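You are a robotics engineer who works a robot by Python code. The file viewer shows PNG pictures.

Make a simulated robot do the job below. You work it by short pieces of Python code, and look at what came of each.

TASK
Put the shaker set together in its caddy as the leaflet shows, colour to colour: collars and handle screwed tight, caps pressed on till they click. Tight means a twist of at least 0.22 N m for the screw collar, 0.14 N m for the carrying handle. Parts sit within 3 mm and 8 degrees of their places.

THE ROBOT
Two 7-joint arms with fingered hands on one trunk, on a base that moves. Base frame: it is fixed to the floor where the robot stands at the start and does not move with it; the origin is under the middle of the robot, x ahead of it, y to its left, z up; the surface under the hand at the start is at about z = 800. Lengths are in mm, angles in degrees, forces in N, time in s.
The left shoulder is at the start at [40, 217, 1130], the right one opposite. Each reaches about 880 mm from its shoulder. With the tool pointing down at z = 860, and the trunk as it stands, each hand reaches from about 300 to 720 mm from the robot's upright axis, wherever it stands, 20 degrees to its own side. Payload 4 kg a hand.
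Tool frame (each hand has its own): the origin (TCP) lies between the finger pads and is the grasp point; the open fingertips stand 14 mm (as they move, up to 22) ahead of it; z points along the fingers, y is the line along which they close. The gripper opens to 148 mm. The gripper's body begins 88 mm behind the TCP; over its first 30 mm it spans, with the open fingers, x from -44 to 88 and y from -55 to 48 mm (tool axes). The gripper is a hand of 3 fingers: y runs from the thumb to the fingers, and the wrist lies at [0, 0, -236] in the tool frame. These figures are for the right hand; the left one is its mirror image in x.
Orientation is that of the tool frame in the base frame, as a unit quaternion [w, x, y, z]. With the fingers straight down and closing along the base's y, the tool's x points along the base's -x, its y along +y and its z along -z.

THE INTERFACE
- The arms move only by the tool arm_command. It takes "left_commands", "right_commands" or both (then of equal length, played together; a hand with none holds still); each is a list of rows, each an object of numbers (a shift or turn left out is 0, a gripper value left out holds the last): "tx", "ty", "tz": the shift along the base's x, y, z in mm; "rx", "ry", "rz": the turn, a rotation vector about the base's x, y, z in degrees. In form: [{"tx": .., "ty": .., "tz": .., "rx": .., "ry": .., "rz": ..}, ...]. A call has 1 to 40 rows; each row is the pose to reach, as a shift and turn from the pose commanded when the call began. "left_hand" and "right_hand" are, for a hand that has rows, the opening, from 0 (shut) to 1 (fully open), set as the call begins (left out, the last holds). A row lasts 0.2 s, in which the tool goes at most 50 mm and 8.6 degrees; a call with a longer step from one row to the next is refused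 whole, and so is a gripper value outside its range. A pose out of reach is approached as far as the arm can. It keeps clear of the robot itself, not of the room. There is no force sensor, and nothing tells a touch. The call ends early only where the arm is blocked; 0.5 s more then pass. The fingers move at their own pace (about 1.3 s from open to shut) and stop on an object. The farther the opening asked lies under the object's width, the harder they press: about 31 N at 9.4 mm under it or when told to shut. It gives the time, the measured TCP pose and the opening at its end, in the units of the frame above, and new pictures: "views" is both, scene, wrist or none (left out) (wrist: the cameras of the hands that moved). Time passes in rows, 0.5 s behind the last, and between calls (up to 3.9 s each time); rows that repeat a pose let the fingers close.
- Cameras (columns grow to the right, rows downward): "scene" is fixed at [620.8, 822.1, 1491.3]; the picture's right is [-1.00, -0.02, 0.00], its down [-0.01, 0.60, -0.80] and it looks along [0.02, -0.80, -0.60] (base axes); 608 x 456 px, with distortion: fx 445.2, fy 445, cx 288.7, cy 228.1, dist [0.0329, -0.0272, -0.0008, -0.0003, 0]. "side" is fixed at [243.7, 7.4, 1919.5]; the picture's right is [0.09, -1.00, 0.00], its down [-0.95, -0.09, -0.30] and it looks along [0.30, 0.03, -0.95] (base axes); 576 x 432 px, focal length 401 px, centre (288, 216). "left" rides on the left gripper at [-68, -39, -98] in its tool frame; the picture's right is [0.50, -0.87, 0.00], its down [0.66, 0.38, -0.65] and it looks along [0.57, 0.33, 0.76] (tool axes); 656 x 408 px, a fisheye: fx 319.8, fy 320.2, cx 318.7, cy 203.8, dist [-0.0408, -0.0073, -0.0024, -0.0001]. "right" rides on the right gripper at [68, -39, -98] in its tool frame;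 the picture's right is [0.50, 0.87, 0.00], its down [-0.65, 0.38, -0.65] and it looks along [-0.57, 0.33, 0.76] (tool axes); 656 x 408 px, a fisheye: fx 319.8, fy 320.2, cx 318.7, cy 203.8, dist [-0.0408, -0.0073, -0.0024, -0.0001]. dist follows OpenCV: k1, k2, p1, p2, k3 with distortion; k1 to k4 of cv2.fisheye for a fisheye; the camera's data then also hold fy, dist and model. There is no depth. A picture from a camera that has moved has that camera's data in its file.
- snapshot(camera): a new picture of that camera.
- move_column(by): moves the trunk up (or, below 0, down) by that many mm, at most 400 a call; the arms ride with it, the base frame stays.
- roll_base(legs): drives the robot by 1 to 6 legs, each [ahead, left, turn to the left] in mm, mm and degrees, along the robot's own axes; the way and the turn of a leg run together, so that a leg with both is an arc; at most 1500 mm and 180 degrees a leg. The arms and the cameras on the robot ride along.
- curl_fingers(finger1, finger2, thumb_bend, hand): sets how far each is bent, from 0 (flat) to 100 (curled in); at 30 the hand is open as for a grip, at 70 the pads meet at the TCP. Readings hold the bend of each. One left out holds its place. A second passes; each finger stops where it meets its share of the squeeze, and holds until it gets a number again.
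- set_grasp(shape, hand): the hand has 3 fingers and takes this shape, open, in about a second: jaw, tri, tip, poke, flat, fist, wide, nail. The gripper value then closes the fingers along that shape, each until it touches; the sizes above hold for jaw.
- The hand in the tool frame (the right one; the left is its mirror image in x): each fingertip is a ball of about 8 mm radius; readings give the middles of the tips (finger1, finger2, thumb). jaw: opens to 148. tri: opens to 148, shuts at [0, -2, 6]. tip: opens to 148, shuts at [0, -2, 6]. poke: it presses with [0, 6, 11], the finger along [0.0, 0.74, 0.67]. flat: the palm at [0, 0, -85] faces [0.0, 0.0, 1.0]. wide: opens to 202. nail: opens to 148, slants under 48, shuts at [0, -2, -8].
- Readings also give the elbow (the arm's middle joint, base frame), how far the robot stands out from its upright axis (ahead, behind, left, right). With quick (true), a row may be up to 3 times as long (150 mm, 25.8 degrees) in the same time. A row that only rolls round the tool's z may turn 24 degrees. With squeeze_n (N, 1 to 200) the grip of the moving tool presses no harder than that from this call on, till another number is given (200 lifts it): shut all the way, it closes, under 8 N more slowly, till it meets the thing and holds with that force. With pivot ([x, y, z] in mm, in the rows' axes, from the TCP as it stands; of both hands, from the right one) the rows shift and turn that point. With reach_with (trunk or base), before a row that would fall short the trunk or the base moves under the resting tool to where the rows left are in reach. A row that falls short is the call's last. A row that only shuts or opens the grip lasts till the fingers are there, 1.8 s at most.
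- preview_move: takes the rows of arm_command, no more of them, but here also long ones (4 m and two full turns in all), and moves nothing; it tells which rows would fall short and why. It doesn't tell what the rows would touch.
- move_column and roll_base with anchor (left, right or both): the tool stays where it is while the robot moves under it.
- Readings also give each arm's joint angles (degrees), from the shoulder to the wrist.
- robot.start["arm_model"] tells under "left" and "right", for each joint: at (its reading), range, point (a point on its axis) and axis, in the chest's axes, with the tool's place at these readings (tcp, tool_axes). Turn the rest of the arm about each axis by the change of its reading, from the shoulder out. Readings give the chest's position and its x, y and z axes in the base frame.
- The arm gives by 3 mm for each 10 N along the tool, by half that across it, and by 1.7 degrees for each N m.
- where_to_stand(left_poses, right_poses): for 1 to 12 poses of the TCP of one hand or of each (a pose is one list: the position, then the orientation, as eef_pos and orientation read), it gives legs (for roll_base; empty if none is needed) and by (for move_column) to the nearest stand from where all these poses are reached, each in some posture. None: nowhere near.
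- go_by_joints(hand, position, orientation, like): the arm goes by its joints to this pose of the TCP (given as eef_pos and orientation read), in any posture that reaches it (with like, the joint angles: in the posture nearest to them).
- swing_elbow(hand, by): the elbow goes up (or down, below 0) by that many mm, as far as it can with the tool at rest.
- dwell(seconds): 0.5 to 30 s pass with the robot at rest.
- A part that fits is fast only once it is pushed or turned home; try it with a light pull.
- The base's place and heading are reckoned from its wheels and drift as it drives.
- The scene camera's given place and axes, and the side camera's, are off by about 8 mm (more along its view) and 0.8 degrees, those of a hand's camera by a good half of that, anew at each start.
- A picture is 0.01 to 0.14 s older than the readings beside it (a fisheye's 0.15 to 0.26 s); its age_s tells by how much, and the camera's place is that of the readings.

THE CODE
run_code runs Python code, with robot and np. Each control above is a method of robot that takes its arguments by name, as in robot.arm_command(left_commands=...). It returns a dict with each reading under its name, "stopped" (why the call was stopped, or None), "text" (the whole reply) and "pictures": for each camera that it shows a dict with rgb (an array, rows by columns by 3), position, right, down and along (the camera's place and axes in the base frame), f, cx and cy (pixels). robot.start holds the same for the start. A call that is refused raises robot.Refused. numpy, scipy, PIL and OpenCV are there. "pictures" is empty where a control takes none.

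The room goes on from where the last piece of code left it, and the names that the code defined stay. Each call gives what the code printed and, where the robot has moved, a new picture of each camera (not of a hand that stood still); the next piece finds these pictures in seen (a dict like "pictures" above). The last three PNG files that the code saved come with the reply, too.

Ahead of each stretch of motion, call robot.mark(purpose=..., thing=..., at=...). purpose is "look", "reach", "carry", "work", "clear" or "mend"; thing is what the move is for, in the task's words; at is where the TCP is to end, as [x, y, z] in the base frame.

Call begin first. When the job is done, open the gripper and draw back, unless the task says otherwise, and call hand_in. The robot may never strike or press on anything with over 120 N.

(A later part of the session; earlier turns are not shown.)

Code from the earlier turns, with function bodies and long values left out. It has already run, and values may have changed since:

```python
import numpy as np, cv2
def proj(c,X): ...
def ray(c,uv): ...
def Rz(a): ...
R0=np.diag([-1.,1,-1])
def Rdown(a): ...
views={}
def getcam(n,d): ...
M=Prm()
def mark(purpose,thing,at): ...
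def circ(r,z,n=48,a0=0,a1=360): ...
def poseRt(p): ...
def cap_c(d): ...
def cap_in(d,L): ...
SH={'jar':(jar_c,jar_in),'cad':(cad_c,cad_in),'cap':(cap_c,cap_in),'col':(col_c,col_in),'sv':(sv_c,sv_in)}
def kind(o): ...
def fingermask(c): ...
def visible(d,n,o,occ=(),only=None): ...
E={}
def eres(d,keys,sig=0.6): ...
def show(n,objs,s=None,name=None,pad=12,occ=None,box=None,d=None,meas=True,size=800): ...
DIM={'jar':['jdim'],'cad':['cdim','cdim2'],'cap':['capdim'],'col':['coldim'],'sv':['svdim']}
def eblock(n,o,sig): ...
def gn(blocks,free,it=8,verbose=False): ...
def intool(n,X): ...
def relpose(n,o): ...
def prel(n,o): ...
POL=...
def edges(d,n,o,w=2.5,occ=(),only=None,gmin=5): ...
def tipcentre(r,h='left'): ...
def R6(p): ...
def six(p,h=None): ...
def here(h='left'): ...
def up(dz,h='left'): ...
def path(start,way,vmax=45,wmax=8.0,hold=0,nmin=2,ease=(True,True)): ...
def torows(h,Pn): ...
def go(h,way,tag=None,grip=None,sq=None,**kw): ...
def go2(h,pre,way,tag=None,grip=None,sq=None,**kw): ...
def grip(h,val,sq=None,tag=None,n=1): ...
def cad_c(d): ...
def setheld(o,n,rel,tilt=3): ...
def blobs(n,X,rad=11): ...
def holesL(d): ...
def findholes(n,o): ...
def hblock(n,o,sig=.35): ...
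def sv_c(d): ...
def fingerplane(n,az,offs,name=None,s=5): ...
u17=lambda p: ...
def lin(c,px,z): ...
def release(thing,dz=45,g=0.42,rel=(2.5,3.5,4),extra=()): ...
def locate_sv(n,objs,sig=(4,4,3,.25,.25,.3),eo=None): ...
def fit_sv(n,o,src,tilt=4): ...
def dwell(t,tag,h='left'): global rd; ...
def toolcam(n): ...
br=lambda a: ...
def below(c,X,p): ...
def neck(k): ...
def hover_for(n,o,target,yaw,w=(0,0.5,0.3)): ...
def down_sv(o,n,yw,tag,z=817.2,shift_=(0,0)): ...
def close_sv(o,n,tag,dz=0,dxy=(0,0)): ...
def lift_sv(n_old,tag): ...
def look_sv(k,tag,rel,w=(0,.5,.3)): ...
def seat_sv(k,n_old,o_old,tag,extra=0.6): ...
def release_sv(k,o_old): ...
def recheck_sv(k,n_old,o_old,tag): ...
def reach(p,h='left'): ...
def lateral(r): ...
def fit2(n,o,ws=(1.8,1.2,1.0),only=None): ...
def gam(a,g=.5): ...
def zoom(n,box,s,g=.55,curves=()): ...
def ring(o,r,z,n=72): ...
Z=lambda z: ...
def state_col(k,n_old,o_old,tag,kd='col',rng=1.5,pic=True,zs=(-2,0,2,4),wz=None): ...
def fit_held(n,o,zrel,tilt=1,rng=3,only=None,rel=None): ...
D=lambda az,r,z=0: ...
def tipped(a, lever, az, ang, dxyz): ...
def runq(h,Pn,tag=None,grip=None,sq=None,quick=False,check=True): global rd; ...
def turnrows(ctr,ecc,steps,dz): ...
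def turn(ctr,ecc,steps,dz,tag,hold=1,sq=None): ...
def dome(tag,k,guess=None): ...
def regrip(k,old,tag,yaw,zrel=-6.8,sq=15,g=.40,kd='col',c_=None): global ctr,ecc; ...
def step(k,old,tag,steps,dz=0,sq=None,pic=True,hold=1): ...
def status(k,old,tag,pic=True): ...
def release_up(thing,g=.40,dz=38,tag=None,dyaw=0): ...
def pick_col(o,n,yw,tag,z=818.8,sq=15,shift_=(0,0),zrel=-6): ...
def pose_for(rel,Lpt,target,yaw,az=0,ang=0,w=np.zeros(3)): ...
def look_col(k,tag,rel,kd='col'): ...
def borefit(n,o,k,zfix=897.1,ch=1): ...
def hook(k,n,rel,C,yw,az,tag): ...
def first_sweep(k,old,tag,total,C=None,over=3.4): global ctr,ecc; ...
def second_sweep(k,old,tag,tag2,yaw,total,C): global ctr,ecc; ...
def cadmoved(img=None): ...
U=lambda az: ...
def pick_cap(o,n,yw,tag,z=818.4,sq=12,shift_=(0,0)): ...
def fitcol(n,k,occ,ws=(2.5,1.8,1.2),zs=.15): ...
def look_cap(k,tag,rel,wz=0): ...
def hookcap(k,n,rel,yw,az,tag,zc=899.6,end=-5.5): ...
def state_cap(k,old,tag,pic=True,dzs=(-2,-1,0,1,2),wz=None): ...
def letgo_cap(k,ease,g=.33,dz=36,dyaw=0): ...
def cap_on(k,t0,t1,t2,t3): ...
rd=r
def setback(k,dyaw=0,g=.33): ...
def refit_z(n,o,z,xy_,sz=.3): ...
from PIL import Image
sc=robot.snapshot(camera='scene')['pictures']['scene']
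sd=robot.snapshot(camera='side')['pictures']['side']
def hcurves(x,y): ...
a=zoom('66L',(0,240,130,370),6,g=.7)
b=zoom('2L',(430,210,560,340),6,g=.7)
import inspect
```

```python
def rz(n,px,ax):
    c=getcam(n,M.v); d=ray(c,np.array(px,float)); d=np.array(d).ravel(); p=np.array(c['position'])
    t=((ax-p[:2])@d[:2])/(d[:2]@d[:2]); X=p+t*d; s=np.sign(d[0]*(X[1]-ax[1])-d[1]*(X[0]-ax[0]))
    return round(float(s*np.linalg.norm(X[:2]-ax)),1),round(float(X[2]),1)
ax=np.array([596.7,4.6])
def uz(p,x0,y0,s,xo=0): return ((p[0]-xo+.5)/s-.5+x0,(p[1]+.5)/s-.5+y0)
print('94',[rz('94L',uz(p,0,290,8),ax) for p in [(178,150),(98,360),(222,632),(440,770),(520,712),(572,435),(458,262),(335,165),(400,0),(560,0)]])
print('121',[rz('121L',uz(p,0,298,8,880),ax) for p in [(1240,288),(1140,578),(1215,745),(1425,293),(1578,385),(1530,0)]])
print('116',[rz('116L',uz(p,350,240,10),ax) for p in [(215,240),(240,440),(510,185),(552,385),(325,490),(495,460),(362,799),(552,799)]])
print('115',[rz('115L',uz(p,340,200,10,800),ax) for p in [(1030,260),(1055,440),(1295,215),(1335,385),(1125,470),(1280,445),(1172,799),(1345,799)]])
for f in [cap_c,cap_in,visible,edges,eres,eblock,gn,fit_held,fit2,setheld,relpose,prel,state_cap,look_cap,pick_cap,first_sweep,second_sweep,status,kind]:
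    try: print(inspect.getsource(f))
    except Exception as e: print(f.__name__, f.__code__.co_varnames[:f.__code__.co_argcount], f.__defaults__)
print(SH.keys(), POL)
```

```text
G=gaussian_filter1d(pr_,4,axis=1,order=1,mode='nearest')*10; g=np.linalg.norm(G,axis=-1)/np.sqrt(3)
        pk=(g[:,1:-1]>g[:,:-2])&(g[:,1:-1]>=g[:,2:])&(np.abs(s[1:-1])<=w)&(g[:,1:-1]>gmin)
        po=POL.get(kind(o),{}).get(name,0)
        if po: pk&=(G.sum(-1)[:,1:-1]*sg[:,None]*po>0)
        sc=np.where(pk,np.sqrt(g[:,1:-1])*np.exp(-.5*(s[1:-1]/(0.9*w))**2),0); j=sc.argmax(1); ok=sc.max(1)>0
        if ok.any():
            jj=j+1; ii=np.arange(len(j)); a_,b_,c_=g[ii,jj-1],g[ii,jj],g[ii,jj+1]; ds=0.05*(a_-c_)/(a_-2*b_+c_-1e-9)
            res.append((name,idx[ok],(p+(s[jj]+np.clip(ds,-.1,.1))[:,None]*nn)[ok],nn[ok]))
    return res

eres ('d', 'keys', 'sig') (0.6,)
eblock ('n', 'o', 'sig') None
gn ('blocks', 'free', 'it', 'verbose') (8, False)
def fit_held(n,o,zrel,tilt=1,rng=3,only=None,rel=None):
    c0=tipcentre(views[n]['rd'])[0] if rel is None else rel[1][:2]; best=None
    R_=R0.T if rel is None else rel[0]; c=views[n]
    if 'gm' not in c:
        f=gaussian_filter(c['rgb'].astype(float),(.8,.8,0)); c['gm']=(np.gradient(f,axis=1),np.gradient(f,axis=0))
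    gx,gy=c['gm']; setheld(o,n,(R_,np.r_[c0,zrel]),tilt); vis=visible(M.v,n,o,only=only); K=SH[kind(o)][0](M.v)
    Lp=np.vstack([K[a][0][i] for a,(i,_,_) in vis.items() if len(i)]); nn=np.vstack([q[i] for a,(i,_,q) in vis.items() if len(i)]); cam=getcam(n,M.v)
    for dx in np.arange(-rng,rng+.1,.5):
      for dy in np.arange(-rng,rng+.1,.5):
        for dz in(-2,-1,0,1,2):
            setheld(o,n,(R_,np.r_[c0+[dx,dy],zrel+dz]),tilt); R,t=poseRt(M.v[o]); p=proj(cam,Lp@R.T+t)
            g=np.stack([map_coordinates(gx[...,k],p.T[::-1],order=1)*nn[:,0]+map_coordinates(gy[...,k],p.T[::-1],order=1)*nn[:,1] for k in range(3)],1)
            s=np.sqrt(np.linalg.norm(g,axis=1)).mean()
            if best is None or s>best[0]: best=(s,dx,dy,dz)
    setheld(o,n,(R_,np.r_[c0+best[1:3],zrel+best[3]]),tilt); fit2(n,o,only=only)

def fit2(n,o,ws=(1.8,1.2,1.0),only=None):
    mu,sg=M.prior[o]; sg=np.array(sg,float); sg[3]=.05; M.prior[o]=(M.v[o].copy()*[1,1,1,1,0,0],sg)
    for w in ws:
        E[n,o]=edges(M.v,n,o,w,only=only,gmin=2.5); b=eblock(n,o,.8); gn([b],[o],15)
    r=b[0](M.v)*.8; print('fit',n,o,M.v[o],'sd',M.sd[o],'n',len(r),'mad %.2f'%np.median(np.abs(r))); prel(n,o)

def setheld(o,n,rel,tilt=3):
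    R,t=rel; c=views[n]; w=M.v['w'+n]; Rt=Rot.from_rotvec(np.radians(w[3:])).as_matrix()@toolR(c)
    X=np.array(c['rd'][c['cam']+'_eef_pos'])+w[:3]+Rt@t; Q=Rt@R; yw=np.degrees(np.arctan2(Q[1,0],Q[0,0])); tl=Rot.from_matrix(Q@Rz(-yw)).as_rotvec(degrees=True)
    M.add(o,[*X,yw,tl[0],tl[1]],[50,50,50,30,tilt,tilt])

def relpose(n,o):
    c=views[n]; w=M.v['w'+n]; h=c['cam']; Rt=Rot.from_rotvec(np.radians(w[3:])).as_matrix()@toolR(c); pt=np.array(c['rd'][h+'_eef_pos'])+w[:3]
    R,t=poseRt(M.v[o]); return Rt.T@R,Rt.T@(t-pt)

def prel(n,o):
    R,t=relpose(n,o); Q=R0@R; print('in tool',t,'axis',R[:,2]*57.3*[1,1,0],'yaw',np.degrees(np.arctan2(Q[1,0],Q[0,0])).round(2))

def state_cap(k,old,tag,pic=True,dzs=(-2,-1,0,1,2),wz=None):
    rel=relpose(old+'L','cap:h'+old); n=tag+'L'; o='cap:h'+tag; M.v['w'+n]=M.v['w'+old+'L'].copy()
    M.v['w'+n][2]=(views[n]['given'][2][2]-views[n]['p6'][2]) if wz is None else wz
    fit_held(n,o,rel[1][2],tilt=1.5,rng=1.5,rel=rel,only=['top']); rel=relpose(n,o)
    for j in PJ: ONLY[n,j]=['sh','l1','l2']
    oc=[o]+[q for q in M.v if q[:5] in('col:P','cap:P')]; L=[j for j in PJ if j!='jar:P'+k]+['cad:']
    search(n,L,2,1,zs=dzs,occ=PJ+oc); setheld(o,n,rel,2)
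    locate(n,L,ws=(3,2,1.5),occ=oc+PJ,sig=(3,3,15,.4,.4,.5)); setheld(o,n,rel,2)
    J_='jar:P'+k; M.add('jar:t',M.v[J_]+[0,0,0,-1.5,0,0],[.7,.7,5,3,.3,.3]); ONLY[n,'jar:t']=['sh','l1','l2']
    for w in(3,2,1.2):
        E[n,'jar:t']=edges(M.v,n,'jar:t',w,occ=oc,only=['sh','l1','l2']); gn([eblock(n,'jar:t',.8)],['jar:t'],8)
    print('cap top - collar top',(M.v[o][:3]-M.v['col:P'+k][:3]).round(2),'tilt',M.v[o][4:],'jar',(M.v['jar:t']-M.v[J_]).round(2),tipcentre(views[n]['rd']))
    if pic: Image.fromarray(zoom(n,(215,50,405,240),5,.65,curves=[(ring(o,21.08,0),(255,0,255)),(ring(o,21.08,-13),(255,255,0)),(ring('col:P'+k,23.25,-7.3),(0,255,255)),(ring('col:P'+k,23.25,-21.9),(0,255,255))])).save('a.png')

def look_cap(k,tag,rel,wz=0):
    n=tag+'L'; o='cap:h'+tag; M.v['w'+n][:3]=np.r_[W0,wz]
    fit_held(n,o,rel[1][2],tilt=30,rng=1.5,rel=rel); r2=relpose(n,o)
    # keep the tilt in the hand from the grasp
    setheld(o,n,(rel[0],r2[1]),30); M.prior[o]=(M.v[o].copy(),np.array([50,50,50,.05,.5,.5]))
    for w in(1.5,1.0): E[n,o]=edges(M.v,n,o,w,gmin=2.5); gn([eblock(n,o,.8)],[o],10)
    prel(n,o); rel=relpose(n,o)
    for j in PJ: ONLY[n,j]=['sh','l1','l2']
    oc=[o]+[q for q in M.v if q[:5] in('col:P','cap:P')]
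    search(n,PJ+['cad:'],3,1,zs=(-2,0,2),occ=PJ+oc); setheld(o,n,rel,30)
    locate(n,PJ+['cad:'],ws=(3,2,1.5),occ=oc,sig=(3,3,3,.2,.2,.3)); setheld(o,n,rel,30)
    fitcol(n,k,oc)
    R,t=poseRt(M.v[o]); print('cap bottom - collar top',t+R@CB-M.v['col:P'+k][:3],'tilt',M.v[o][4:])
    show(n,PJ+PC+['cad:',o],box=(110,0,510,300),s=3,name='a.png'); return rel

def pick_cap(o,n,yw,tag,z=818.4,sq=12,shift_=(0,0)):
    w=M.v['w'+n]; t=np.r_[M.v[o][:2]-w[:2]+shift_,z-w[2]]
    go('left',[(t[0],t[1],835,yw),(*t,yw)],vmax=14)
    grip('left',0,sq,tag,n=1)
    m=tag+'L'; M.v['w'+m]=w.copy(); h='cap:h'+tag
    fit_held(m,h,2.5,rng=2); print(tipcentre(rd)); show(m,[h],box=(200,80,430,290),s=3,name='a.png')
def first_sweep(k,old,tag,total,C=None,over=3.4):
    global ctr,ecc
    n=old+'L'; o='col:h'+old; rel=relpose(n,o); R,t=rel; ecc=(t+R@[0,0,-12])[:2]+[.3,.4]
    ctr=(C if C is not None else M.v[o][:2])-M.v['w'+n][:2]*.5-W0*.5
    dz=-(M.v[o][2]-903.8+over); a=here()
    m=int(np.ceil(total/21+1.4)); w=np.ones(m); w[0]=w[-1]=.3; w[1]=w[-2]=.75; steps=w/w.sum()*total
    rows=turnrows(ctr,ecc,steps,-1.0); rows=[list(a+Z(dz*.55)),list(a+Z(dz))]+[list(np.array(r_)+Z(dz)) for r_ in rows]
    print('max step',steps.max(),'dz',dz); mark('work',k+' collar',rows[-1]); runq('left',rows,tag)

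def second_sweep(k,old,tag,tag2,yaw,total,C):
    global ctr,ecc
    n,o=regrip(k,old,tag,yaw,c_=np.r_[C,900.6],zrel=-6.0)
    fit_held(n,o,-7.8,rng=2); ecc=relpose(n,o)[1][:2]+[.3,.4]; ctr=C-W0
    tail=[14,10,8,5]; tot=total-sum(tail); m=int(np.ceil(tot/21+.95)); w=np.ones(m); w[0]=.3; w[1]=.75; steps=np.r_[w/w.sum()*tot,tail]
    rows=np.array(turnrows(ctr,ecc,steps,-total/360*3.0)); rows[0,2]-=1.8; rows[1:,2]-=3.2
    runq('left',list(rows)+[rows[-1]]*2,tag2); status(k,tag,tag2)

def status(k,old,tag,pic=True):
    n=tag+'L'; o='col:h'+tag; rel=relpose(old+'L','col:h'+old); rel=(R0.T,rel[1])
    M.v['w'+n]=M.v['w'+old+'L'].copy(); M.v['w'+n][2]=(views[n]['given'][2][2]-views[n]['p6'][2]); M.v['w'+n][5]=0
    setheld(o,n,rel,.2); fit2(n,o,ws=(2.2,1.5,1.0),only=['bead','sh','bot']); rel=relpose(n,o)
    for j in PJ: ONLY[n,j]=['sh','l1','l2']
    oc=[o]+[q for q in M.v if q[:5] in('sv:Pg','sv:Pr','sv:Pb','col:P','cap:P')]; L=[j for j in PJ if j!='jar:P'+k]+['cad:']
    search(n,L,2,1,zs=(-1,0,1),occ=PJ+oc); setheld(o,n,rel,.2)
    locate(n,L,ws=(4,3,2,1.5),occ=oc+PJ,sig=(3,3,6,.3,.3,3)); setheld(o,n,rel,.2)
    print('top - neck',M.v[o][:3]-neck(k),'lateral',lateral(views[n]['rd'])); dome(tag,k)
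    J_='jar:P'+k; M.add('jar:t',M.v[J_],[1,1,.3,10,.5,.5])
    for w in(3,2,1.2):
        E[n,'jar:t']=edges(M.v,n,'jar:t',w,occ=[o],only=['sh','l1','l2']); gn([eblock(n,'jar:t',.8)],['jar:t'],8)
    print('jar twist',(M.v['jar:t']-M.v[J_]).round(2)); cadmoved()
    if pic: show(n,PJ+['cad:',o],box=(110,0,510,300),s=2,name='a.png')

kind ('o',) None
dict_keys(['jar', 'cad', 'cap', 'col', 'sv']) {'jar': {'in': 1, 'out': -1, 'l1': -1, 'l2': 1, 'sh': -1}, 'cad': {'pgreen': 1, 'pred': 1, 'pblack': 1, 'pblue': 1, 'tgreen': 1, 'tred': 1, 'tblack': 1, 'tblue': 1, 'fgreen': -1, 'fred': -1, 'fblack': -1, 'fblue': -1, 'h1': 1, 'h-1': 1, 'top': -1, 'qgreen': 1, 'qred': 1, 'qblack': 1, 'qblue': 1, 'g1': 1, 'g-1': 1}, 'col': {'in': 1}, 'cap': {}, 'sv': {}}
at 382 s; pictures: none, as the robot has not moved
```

```python
print('94',[rz('94L',uz(p,0,290,8),ax) for p in [(178,150),(98,360),(222,632),(440,770),(520,712),(572,435),(458,262),(335,165),(400,0),(560,0)]])
print('121',[rz('121L',uz(p,0,298,8,880),ax) for p in [(1240,288),(1140,578),(1215,745),(1425,293),(1578,385),(1530,0)]])
print('116',[rz('116L',uz(p,350,240,10),ax) for p in [(215,240),(240,440),(510,185),(552,385),(325,490),(495,460),(362,799),(552,799)]])
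print('115',[rz('115L',uz(p,340,200,10,800),ax) for p in [(1030,260),(1055,440),(1295,215),(1335,385),(1125,470),(1280,445),(1172,799),(1345,799)]])
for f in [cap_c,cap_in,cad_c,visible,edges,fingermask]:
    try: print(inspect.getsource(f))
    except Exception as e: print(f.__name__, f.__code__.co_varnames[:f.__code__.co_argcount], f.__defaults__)
```

```text
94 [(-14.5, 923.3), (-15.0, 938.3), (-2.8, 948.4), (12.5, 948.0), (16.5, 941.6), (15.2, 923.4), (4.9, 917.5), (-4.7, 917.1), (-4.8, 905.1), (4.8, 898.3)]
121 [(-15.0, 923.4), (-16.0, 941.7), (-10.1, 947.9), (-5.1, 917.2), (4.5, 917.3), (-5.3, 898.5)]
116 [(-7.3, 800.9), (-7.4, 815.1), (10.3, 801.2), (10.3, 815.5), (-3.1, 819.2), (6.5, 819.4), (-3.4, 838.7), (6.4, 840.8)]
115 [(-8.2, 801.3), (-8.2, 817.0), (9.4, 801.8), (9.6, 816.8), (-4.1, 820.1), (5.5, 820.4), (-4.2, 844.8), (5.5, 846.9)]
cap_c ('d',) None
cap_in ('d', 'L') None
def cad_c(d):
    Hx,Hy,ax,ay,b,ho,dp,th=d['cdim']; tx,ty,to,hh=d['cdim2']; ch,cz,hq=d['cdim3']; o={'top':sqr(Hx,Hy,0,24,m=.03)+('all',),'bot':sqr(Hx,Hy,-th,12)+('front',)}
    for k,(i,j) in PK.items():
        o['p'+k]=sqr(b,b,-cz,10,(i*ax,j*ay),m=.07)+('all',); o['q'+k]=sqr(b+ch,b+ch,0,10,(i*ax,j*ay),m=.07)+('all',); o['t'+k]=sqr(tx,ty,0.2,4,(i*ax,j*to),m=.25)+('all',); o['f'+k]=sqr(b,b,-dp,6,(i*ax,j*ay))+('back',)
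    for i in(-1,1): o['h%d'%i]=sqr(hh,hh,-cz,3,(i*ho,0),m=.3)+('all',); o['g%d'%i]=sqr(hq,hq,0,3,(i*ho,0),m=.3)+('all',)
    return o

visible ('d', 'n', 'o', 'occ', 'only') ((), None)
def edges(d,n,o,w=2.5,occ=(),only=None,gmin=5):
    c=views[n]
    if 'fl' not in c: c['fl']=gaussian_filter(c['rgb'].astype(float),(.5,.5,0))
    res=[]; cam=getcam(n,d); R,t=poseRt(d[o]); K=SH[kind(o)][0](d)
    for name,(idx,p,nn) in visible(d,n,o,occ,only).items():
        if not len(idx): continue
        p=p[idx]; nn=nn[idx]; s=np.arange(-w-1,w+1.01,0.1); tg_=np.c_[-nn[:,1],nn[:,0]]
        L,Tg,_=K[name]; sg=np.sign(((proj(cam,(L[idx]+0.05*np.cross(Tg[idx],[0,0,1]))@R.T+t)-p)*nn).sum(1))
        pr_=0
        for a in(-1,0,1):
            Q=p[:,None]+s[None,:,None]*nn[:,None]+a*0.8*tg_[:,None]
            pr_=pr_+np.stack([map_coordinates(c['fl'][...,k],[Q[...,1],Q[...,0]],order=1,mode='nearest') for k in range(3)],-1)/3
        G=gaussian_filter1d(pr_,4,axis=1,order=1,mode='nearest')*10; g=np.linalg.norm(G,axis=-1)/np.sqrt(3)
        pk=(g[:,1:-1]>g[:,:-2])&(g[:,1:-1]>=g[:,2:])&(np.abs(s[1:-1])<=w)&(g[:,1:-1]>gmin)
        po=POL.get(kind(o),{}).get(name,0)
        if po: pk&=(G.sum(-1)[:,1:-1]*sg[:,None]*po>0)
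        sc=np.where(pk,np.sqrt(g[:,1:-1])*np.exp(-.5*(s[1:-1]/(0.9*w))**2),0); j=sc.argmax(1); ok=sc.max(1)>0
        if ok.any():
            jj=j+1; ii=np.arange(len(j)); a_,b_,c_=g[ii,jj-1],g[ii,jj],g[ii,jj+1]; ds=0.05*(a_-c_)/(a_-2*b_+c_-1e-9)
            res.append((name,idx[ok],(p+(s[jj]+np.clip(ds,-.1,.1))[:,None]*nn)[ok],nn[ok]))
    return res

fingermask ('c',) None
at 382 s; pictures: none, as the robot has not moved
```

```python
Rc,tc_=poseRt(M.v['cad:']); print(M.v['cad:'],M.v['cdim'],M.v['cdim2'],M.v['cdim3'])
def studtile(n,s=10,half=18,cur=True,ctr_=None,r=3,h=9):
    c=getcam(n,M.v); C=tc_ if ctr_ is None else ctr_; p=proj(c,(C+[0,0,4])[None])[0]; x0,y0=int(p[0]-half),int(p[1]-half)
    if x0<0 or y0<0 or x0+2*half>656 or y0+2*half>408: return None
    cs=[(circ(r,0,12)[0]+C,(255,0,0)),(circ(r,h,12)[0]+C,(0,0,255))] if cur else []
    a=zoom(n,(x0,y0,x0+2*half,y0+2*half),s,.7,cs); cv2.putText(a,'%s %d'%(n,np.linalg.norm(C-c['position'])),(2,14),0,.5,(255,255,0),1); return a
T=[studtile(n,7) for n in ['45L','46L','48L','58L','67L','68L','76L','77L','88L','104L','117L','111L','123L','126L','53L','96L','80L','84L','92L','100L']]
T=[t for t in T if t is not None]
while len(T)%5: T.append(np.zeros_like(T[0]))
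Image.fromarray(np.vstack([np.hstack(T[i:i+5]) for i in range(0,len(T),5)])).save('h1.png')
```

```text
[ 409.37 -381.63  832.21  -23.24   -0.      0.01] [91.78 91.65 47.94 47.88 23.84 75.69 19.89 31.16] [20.1   5.08 81.81  4.36] [1.82 1.81 4.74]
at 382 s; pictures: h1.png
```

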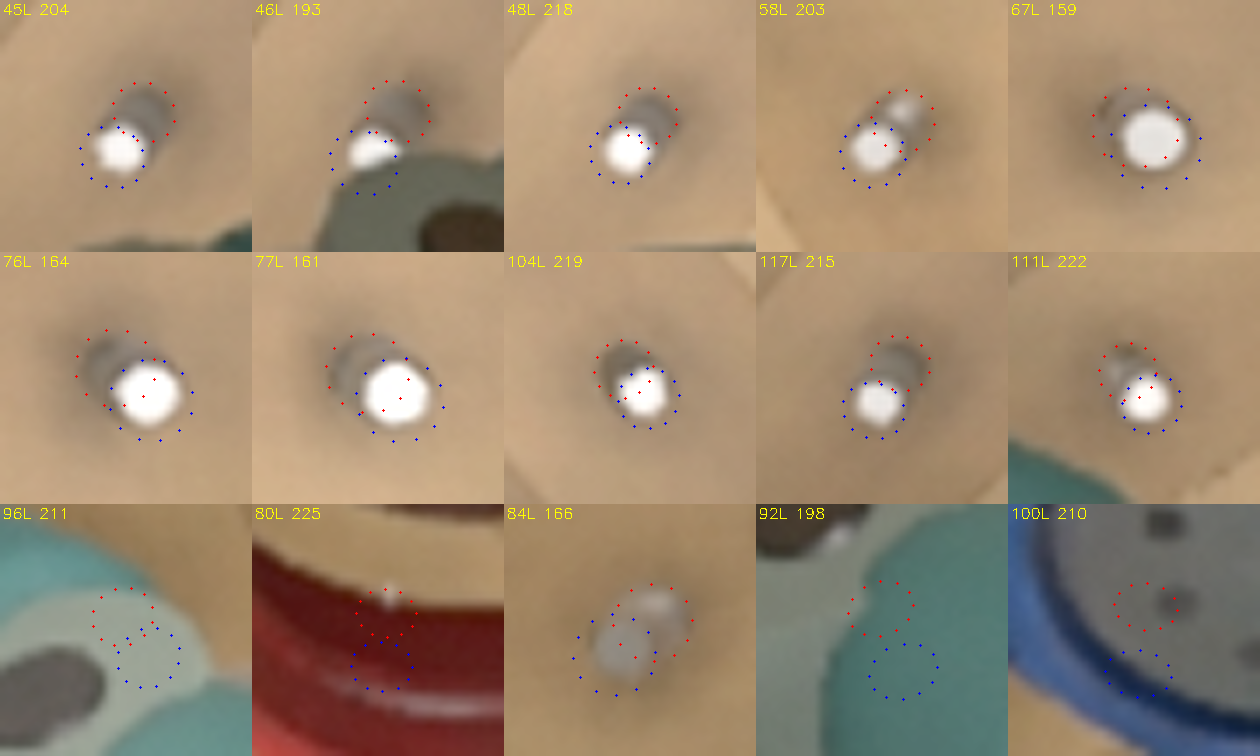

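```python
HX=np.array([597.0,4.5])
def tryp(way,vmax=45):
    Pn=path(here(),way,vmax=vmax)
    rows=torows('left',np.array([six(p) for p in Pn]))
    t=robot.preview_move(left_commands=rows)['text']; print(len(Pn),t[:600]); return Pn
for yw in (60,89,100):
  for zh in (985,970,960):
    print(yw,zh,end=' '); tryp([(349,-410,950,45),(420,-300,975,55),(HX[0]-10,HX[1]-30,zh,yw),(HX[0],HX[1]-2.3,zh-3,yw),(HX[0],HX[1]-2.3,937,yw)])
print(rd['left_joints'] if 'left_joints' in rd else [k for k in rd])
```

```text
60 985 15 every row is in reach
left fingertips at the last pose, as now bent (base frame): [[597.0, 30.0, 933.0], [576.0, -9.0, 933.0], [618.0, -8.0, 933.0]]
60 970 15 every row is in reach
left fingertips at the last pose, as now bent (base frame): [[597.0, 30.0, 933.0], [576.0, -9.0, 933.0], [618.0, -8.0, 933.0]]
60 960 14 every row is in reach
left fingertips at the last pose, as now bent (base frame): [[597.0, 30.0, 933.0], [576.0, -9.0, 933.0], [618.0, -8.0, 933.0]]
89 985 15 every row is in reach
left fingertips at the last pose, as now bent (base frame): [[585.0, 26.0, 933.0], [585.0, -18.0, 933.0], [621.0, 3.0, 933.0]]
89 970 15 every row is in reach
left fingertips at the last pose, as now bent (base frame): [[585.0, 26.0, 933.0], [585.0, -18.0, 933.0], [621.0, 3.0, 933.0]]
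89 960 14 every row is in reach
left fingertips at the last pose, as now bent (base frame): [[585.0, 26.0, 933.0], [585.0, -18.0, 933.0], [621.0, 3.0, 933.0]]
100 985 15 every row is in reach
left fingertips at the last pose, as now bent (base frame): [[581.0, 23.0, 933.0], [589.0, -20.0, 933.0], [621.0, 8.0, 933.0]]
100 970 15 every row is in reach
left fingertips at the last pose, as now bent (base frame): [[581.0, 23.0, 933.0], [589.0, -20.0, 933.0], [621.0, 8.0, 933.0]]
100 960 14 every row is in reach
left fingertips at the last pose, as now bent (base frame): [[581.0, 23.0, 933.0], [589.0, -20.0, 933.0], [621.0, 8.0, 933.0]]
['stopped', 'text', 't', 'left_eef_pos', 'left_orientation', 'left_finger_gap', 'left_shape', 'left_bend', 'left_fingertips', 'left_joint angles', 'left_elbow', 'right_eef_pos', 'right_orientation', 'right_finger_gap', 'right_shape', 'right_bend', 'right_fingertips', 'right_joint angles', 'right_elbow', "left joints allow a turn about the tool's z of", 'trunk travel left (down, up)', 'robot x, y, heading', 'stands out', 'chest position', 'chest axes', 'pictures']
at 382 s; pictures: scene, side
```

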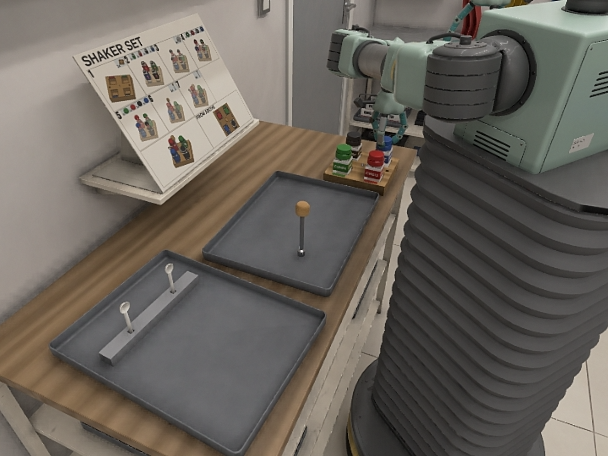

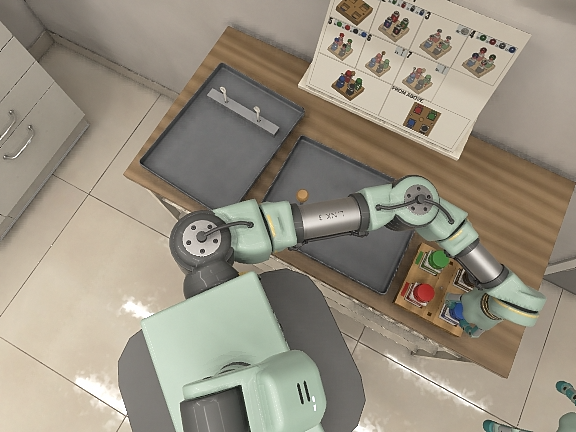

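```python
mark('work','blue cap',up(-6.5))
setback('blue',dyaw=+8,g=.33)
tgt=(HX[0]-0.5,HX[1]-2.5,968,100)
mark('reach','carrying handle',tgt)
go('left',[(375,-355,972,52),(HX[0]-18,HX[1]-45,976,96),tgt],tag='127',hold=2)
print(rd['left_joint angles'],rd['left_elbow'],tipcentre(rd))
```

```text
t 382.7 stop None cmd [ 348.78 -410.08  902.64   35.      0.      0.  ] err [-0.28  0.08  4.46] rot err [ 0.04  0.25 -0.09] gap 38.5
   q [82.4, -5.1, -102.9, 62.7, -117.7, 89.9, 47.7] tips [[-22.9, 13.9, 4.7], [22.3, 14.5, 5.6], [0.0, -22.5, 4.7]] elbow [499.4, -176.4, 1215.5]
t 384.4 stop None cmd [ 348.78 -410.08  942.64   43.      0.      0.  ] err [1.72 1.08 1.56] rot err [ 0.    0.   -0.08] gap 47.8
   q [86.1, -4.0, -101.3, 66.0, -117.3, 93.5, 55.6] tips [[-28.6, 15.6, 5.9], [26.7, 16.5, 6.3], [-0.2, -31.6, 6.5]] elbow [503.3, -177.6, 1237.6]
t 388.6 stop None cmd [596.5   2.  968.  100.    0.    0. ] err [1.8 2.2 0.9] rot err [-0.34  0.13 -0.18] gap 48.8
   q [83.7, 78.5, -99.1, 142.2, -132.9, 97.7, 105.3] tips [[-28.6, 15.6, 5.9], [28.0, 17.5, 5.7], [-0.2, -31.6, 6.5]] elbow [731.6, 247.0, 1254.4]
[83.7, 78.5, -99.1, 142.2, -132.9, 97.7, 105.3] [731.6, 247.0, 1254.4] (array([0.23, 0.8 ]), np.float64(32.404815695200675), np.float64(6.033333333333334))
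at 389 s; pictures: scene, left, side
```

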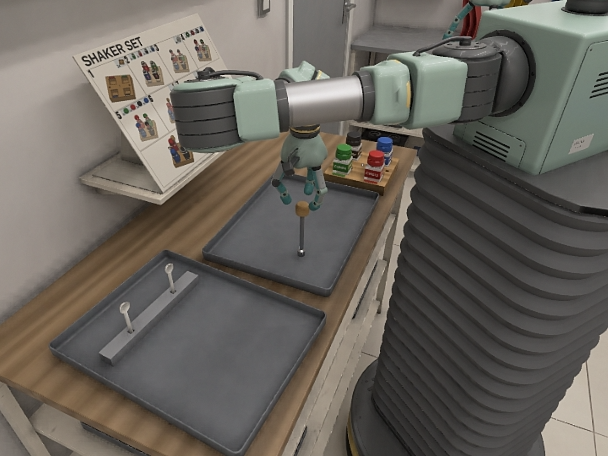

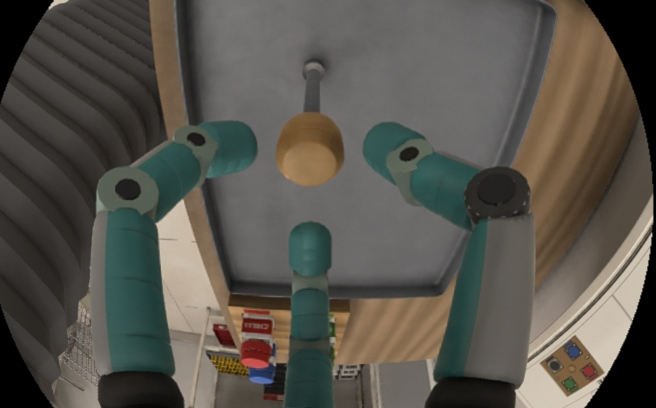

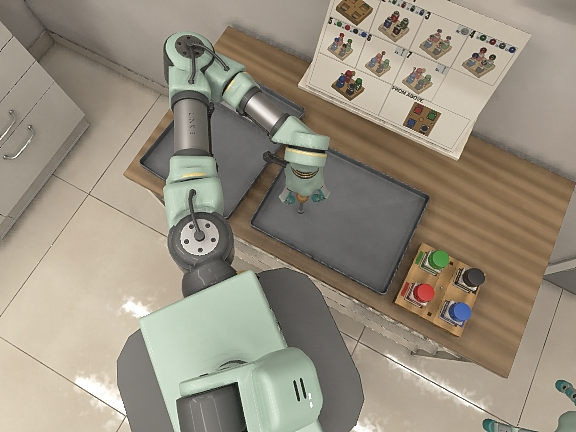

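```python
n='127L'; print(M.v['w'+n]); M.v['w'+n][:3]=[-0.3,2.0,0.5]
cs=[(circ(r,z,48)[0]+[HX[0],HX[1],803.2],col) for r,z,col in [(8.9,0,(255,0,0)),(8.9,14,(0,0,255)),(15,120.2,(255,0,0)),(16,138.4,(0,0,255)),(12,145,(0,255,0))]]
a=zoom(n,(260,50,360,195),7,.7,cs); b=zoom(n,(260,50,360,195),7,.7)
Image.fromarray(np.hstack([a,b])).save('h1.png')
Image.fromarray(zoom(n,(520,320,630,408),10,.8)).save('h2.png')
```

```text
[0. 0. 0. 0. 0. 0.]
at 389 s; pictures: h1.png, h2.png
```

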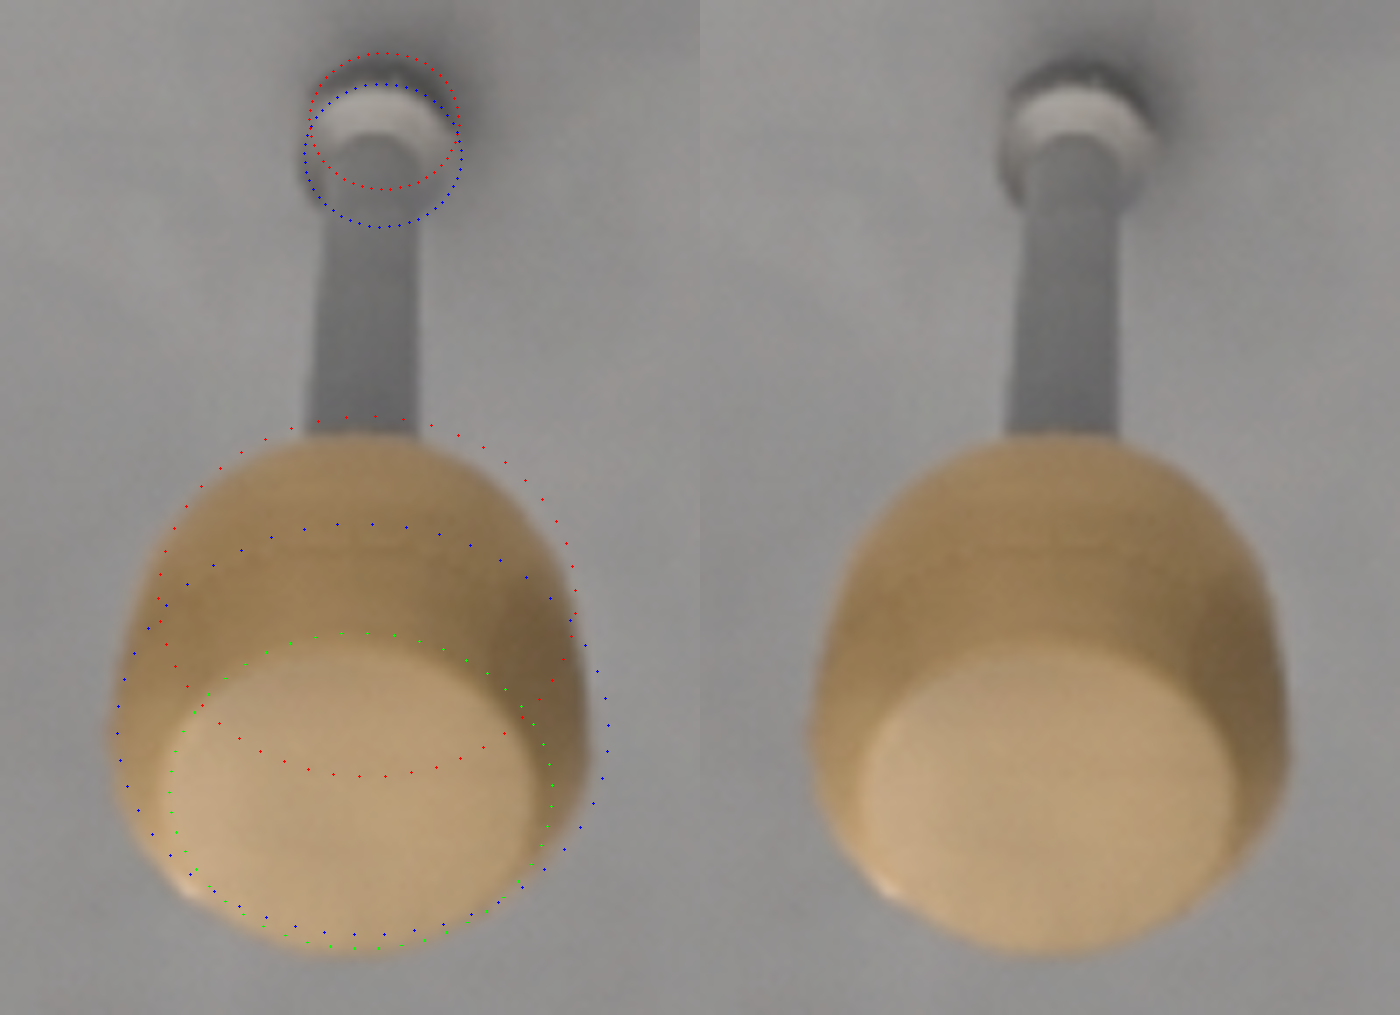

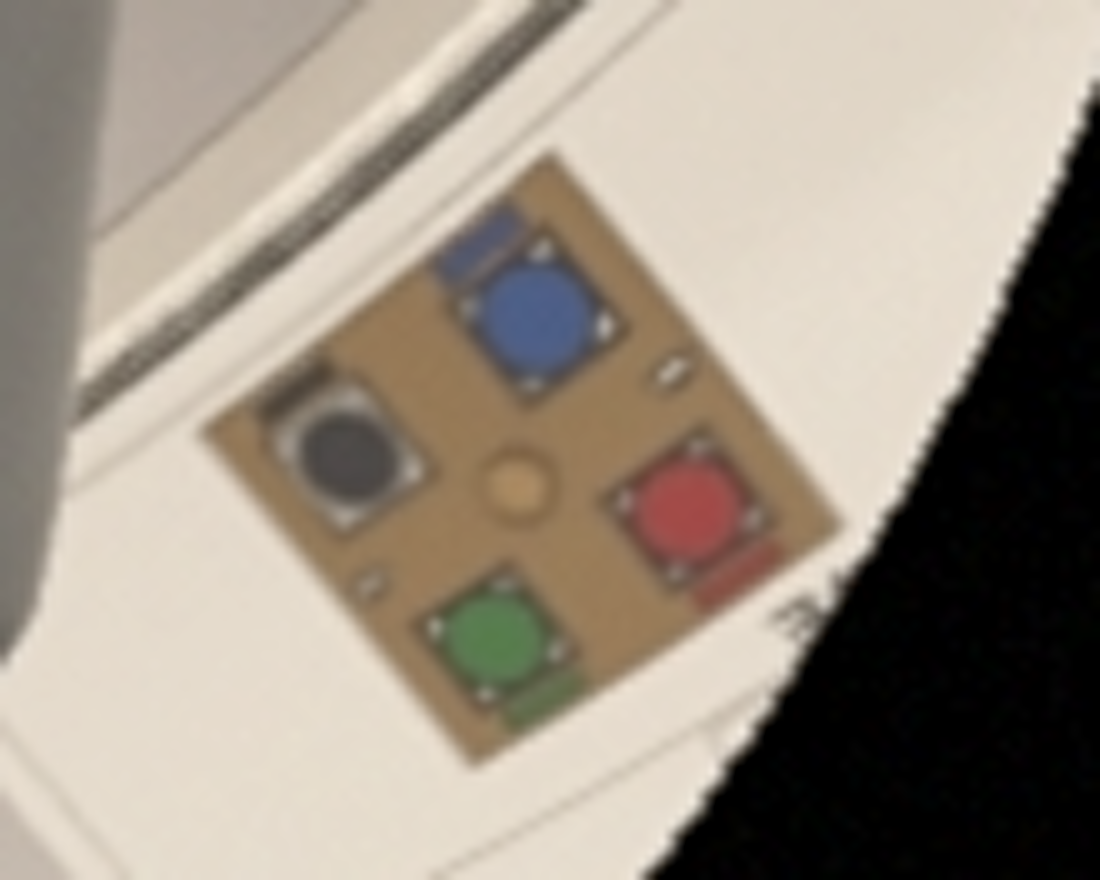

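```python
print(SH['cap'], DIM if 'DIM' in globals() else None)
K=SH['cap'][0](M.v); print({k:(v[0].shape,v[2]) for k,v in K.items()})
print(SH['cap'][1](M.v,np.array([[0,0,-5.],[0,0,50]])))
print(kind('cap:h1'), M.prior['cap:h126'])
c=getcam('127L',M.v)
import dis
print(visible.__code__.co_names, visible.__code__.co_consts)
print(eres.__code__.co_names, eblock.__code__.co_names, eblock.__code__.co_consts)
```

```text
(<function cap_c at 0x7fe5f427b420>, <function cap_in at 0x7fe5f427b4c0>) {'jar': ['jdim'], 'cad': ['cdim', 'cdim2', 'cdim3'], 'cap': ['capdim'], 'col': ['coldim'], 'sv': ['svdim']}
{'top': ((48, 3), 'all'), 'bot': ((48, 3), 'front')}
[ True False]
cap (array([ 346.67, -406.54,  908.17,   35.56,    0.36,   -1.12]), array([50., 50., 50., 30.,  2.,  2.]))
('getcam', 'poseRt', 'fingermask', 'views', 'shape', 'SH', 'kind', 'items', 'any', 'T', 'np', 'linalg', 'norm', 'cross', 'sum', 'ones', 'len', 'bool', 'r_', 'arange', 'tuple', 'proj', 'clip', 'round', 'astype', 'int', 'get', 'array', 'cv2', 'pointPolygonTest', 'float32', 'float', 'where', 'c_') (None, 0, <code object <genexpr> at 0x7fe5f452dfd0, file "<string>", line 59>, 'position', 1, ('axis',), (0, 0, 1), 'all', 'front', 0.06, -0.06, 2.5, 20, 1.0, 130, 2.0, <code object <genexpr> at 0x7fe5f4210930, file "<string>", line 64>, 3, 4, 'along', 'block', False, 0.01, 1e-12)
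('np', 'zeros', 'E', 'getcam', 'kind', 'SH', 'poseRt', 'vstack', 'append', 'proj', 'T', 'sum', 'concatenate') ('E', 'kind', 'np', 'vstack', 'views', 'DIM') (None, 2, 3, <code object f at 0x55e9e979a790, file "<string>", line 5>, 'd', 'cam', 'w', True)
at 389 s; pictures: none, as the robot has not moved
```

```python
M.add('hdim',np.array([8.9,14.,4.8,15.,120.2,15.8,138.4,11.7,145.,18.]),[.3,.7,.3,.4,.7,.4,.7,.5,.5,1.])
def hdl_c(d):
    rf,zf,rs,r0,z0,r1,z1,r2,z2,zs=d['hdim']
    o={'fb':circ(rf,0,24)+('front',),'ft':circ(rf,zf,24)+('front',),'sb':circ(rs,zs,16)+('front',),'k0':circ(r0,z0,48)+('front',),'k1':circ(r1,z1,48)+('back',),'k2':circ(r2,z2,48)+('all',)}
    zz=np.linspace(24,80,14); s=rs/79.
    for i in(-1,1): o['s%d'%i]=(np.c_[np.full(14,rs*s),np.full(14,i*rs*np.sqrt(1-s*s)),zz],np.tile([0,0,1.],(14,1)),'all')
    return o
def hdl_in(d,L):
    rf,zf,rs,r0,z0,r1,z1,r2,z2,zs=d['hdim']
    R=np.interp(L[...,2],[0,zf,zs,114.3,z0,z1,z2],[rf,rf,rs,rs,r0,r1,r2],left=-1,right=-1)
    return np.hypot(L[...,0],L[...,1])<R-.35
SH['hdl']=(hdl_c,hdl_in); DIM['hdl']=['hdim']; POL['hdl']={}
n='127L'; o='hdl:0'; M.add(o,[HX[0]-.5,HX[1]-.3,803.2,70,0,0],[5,5,.3,.01,.15,.15])
for w in (3,2,1.2):
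    E[n,o]=edges(M.v,n,o,w,gmin=1.5); gn([eblock(n,o,.8)],[o,'hdim'],10)
print(M.v[o],M.sd[o],M.v['hdim'])
show(n,[o],box=(260,50,360,195),s=7,name='a.png'); print(intool(n,M.v[o][:3]),intool(n,poseRt(M.v[o])[1]+poseRt(M.v[o])[0]@[0,0,130]))
```

```text
[595.89   4.14 803.22  70.     0.05  -0.01] [0.17 0.27 0.29 0.01 0.11 0.08] [  9.03  13.91   4.92  14.71 120.62  15.73 138.83  11.79 144.72  17.85]
[ -2.19   0.23 164.78] [-2.11  0.28 34.78]
at 389 s; pictures: a.png
```

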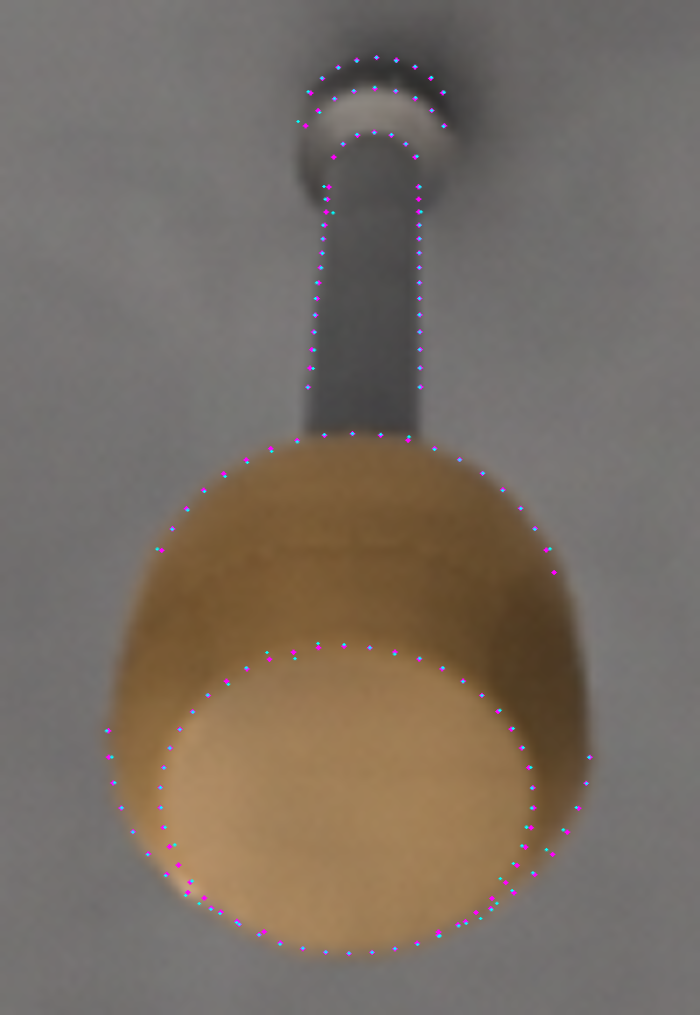

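```python
t=(596.7,2.2,936.2,100); mark('reach','carrying handle',t)
go('left',[t],vmax=16)
grip('left',0,7,'128',n=2)
n='128L'; M.v['w'+n][:3]=[-0.3,2.0,0.5]; o='hdl:h128'; M.add(o,M.v['hdl:0'],[3,3,1,.01,1,1])
for w in (3,2,1.2):
    E[n,o]=edges(M.v,n,o,w,gmin=1.5); gn([eblock(n,o,.8)],[o],10)
print(M.v[o],M.sd[o]); prel(n,o); print(tipcentre(rd))
show(n,[o],box=(230,50,390,250),s=5,name='a.png')
```

```text
t 389.9 stop None cmd [596.7   2.2 936.2 100.    0.    0. ] err [1.5 2.5 1.4] rot err [-0.34  0.13 -0.18] gap 48.8
   q [79.7, 77.1, -103.2, 140.1, -137.1, 91.7, 108.6] tips [[-28.6, 15.6, 5.9], [28.0, 17.5, 5.7], [-0.2, -31.6, 6.5]] elbow [730.3, 242.5, 1243.4]
t 391.3 stop None cmd [596.7   2.2 936.2 100.    0.    0. ] err [1.5 2.3 1.3] rot err [-0.34  0.13 -0.18] gap 28.9
   q [79.7, 77.1, -103.1, 140.1, -137.1, 91.7, 108.6] tips [[-17.5, 11.6, 6.6], [19.9, 10.6, 4.5], [0.5, -21.1, 5.8]] elbow [730.3, 242.5, 1243.4]
[597.23   4.33 803.73  70.     0.12  -0.38] [0.14 0.18 0.29 0.01 0.1  0.07]
in tool [  0.03  -0.85 132.97] axis [ 0.05  0.4  -0.  ] yaw -30.0
(array([0.91, 0.43]), np.float64(21.536437281001465), np.float64(5.633333333333333))
at 391 s; pictures: scene, left, side, a.png
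```

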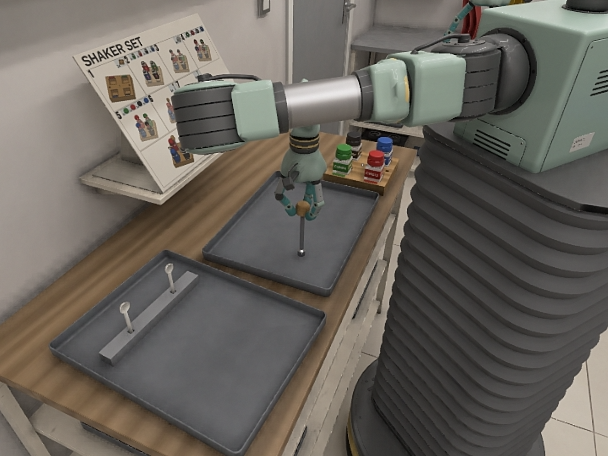

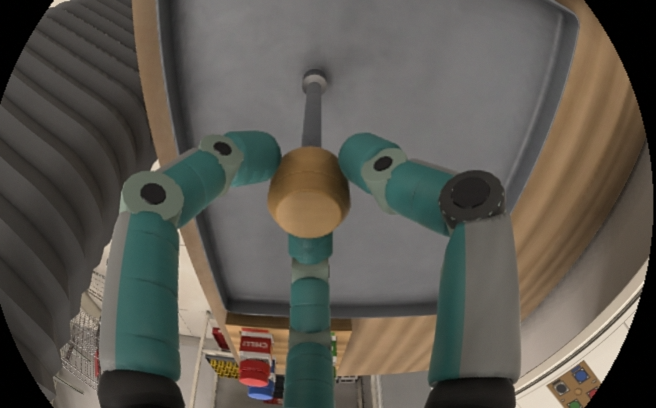

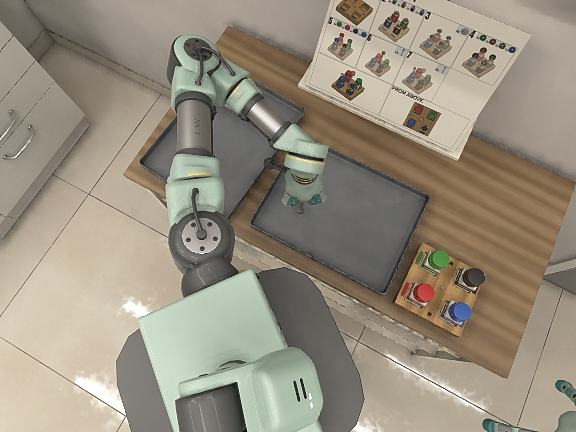

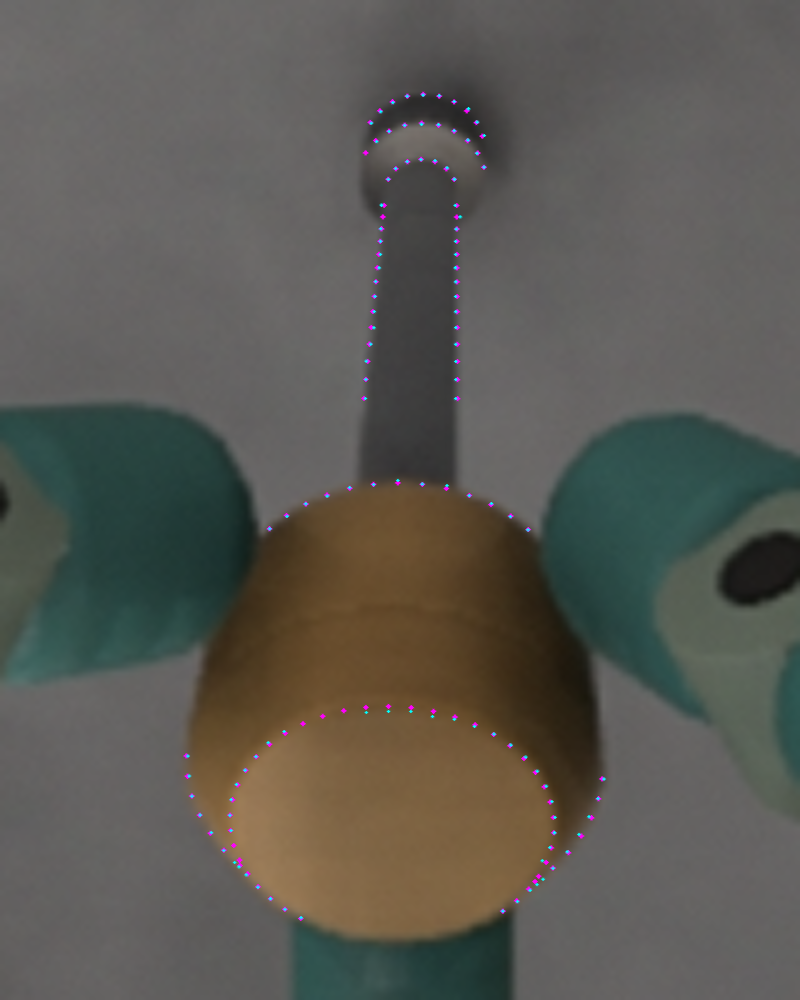

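```python
rel=relpose('128L','hdl:h128')
C0=M.v['cad:'][:2].copy(); YS=162
tg=pose_for((R0.T@Rz(-30) if False else rel[0],rel[1]),[0,0,0],[C0[0],C0[1],880],YS,w=np.array([-0.7,1.8,0.5])); tg[4:]=0; print(tg)
e=Rdown(YS)@np.r_[rel[1][:2],0]; tg[:2]=C0-np.array([-0.7,1.8])-e[:2]; print(tg)
mark('carry','carrying handle',tg)
way=[(596.7,2.2,960,101),(590,-45,1012,108),(530,-170,1054,128),(tg[0]+8,tg[1]+18,1054,YS-3),(tg[0],tg[1],1040,YS),tuple(tg[:4])]
go2('left',[up(1.5),up(5)],way,tag='129',sq=25,grip=0,vmax=40,hold=2)
print(tipcentre(rd),lateral(rd))
```

```text
[ 409.95 -383.31 1012.47  162.      0.      0.  ]
[ 409.78 -384.22 1012.47  162.      0.      0.  ]
t 396.3 stop None cmd [ 409.78 -384.22 1012.47  162.      0.      0.  ] err [1.42 1.12 0.23] rot err [-0.11  0.02 -0.06] gap 28.1
   q [86.3, 7.3, -86.9, 77.8, -130.9, 111.6, 166.3] tips [[-18.6, 10.2, 4.4], [17.5, 11.4, 5.1], [0.3, -19.9, 5.3]] elbow [569.8, -144.2, 1245.9]
(array([-0.22,  0.76]), np.float64(20.66601550924006), np.float64(4.933333333333334)) [0.47, 1.12, 0.3]
at 396 s; pictures: scene, left, side
```

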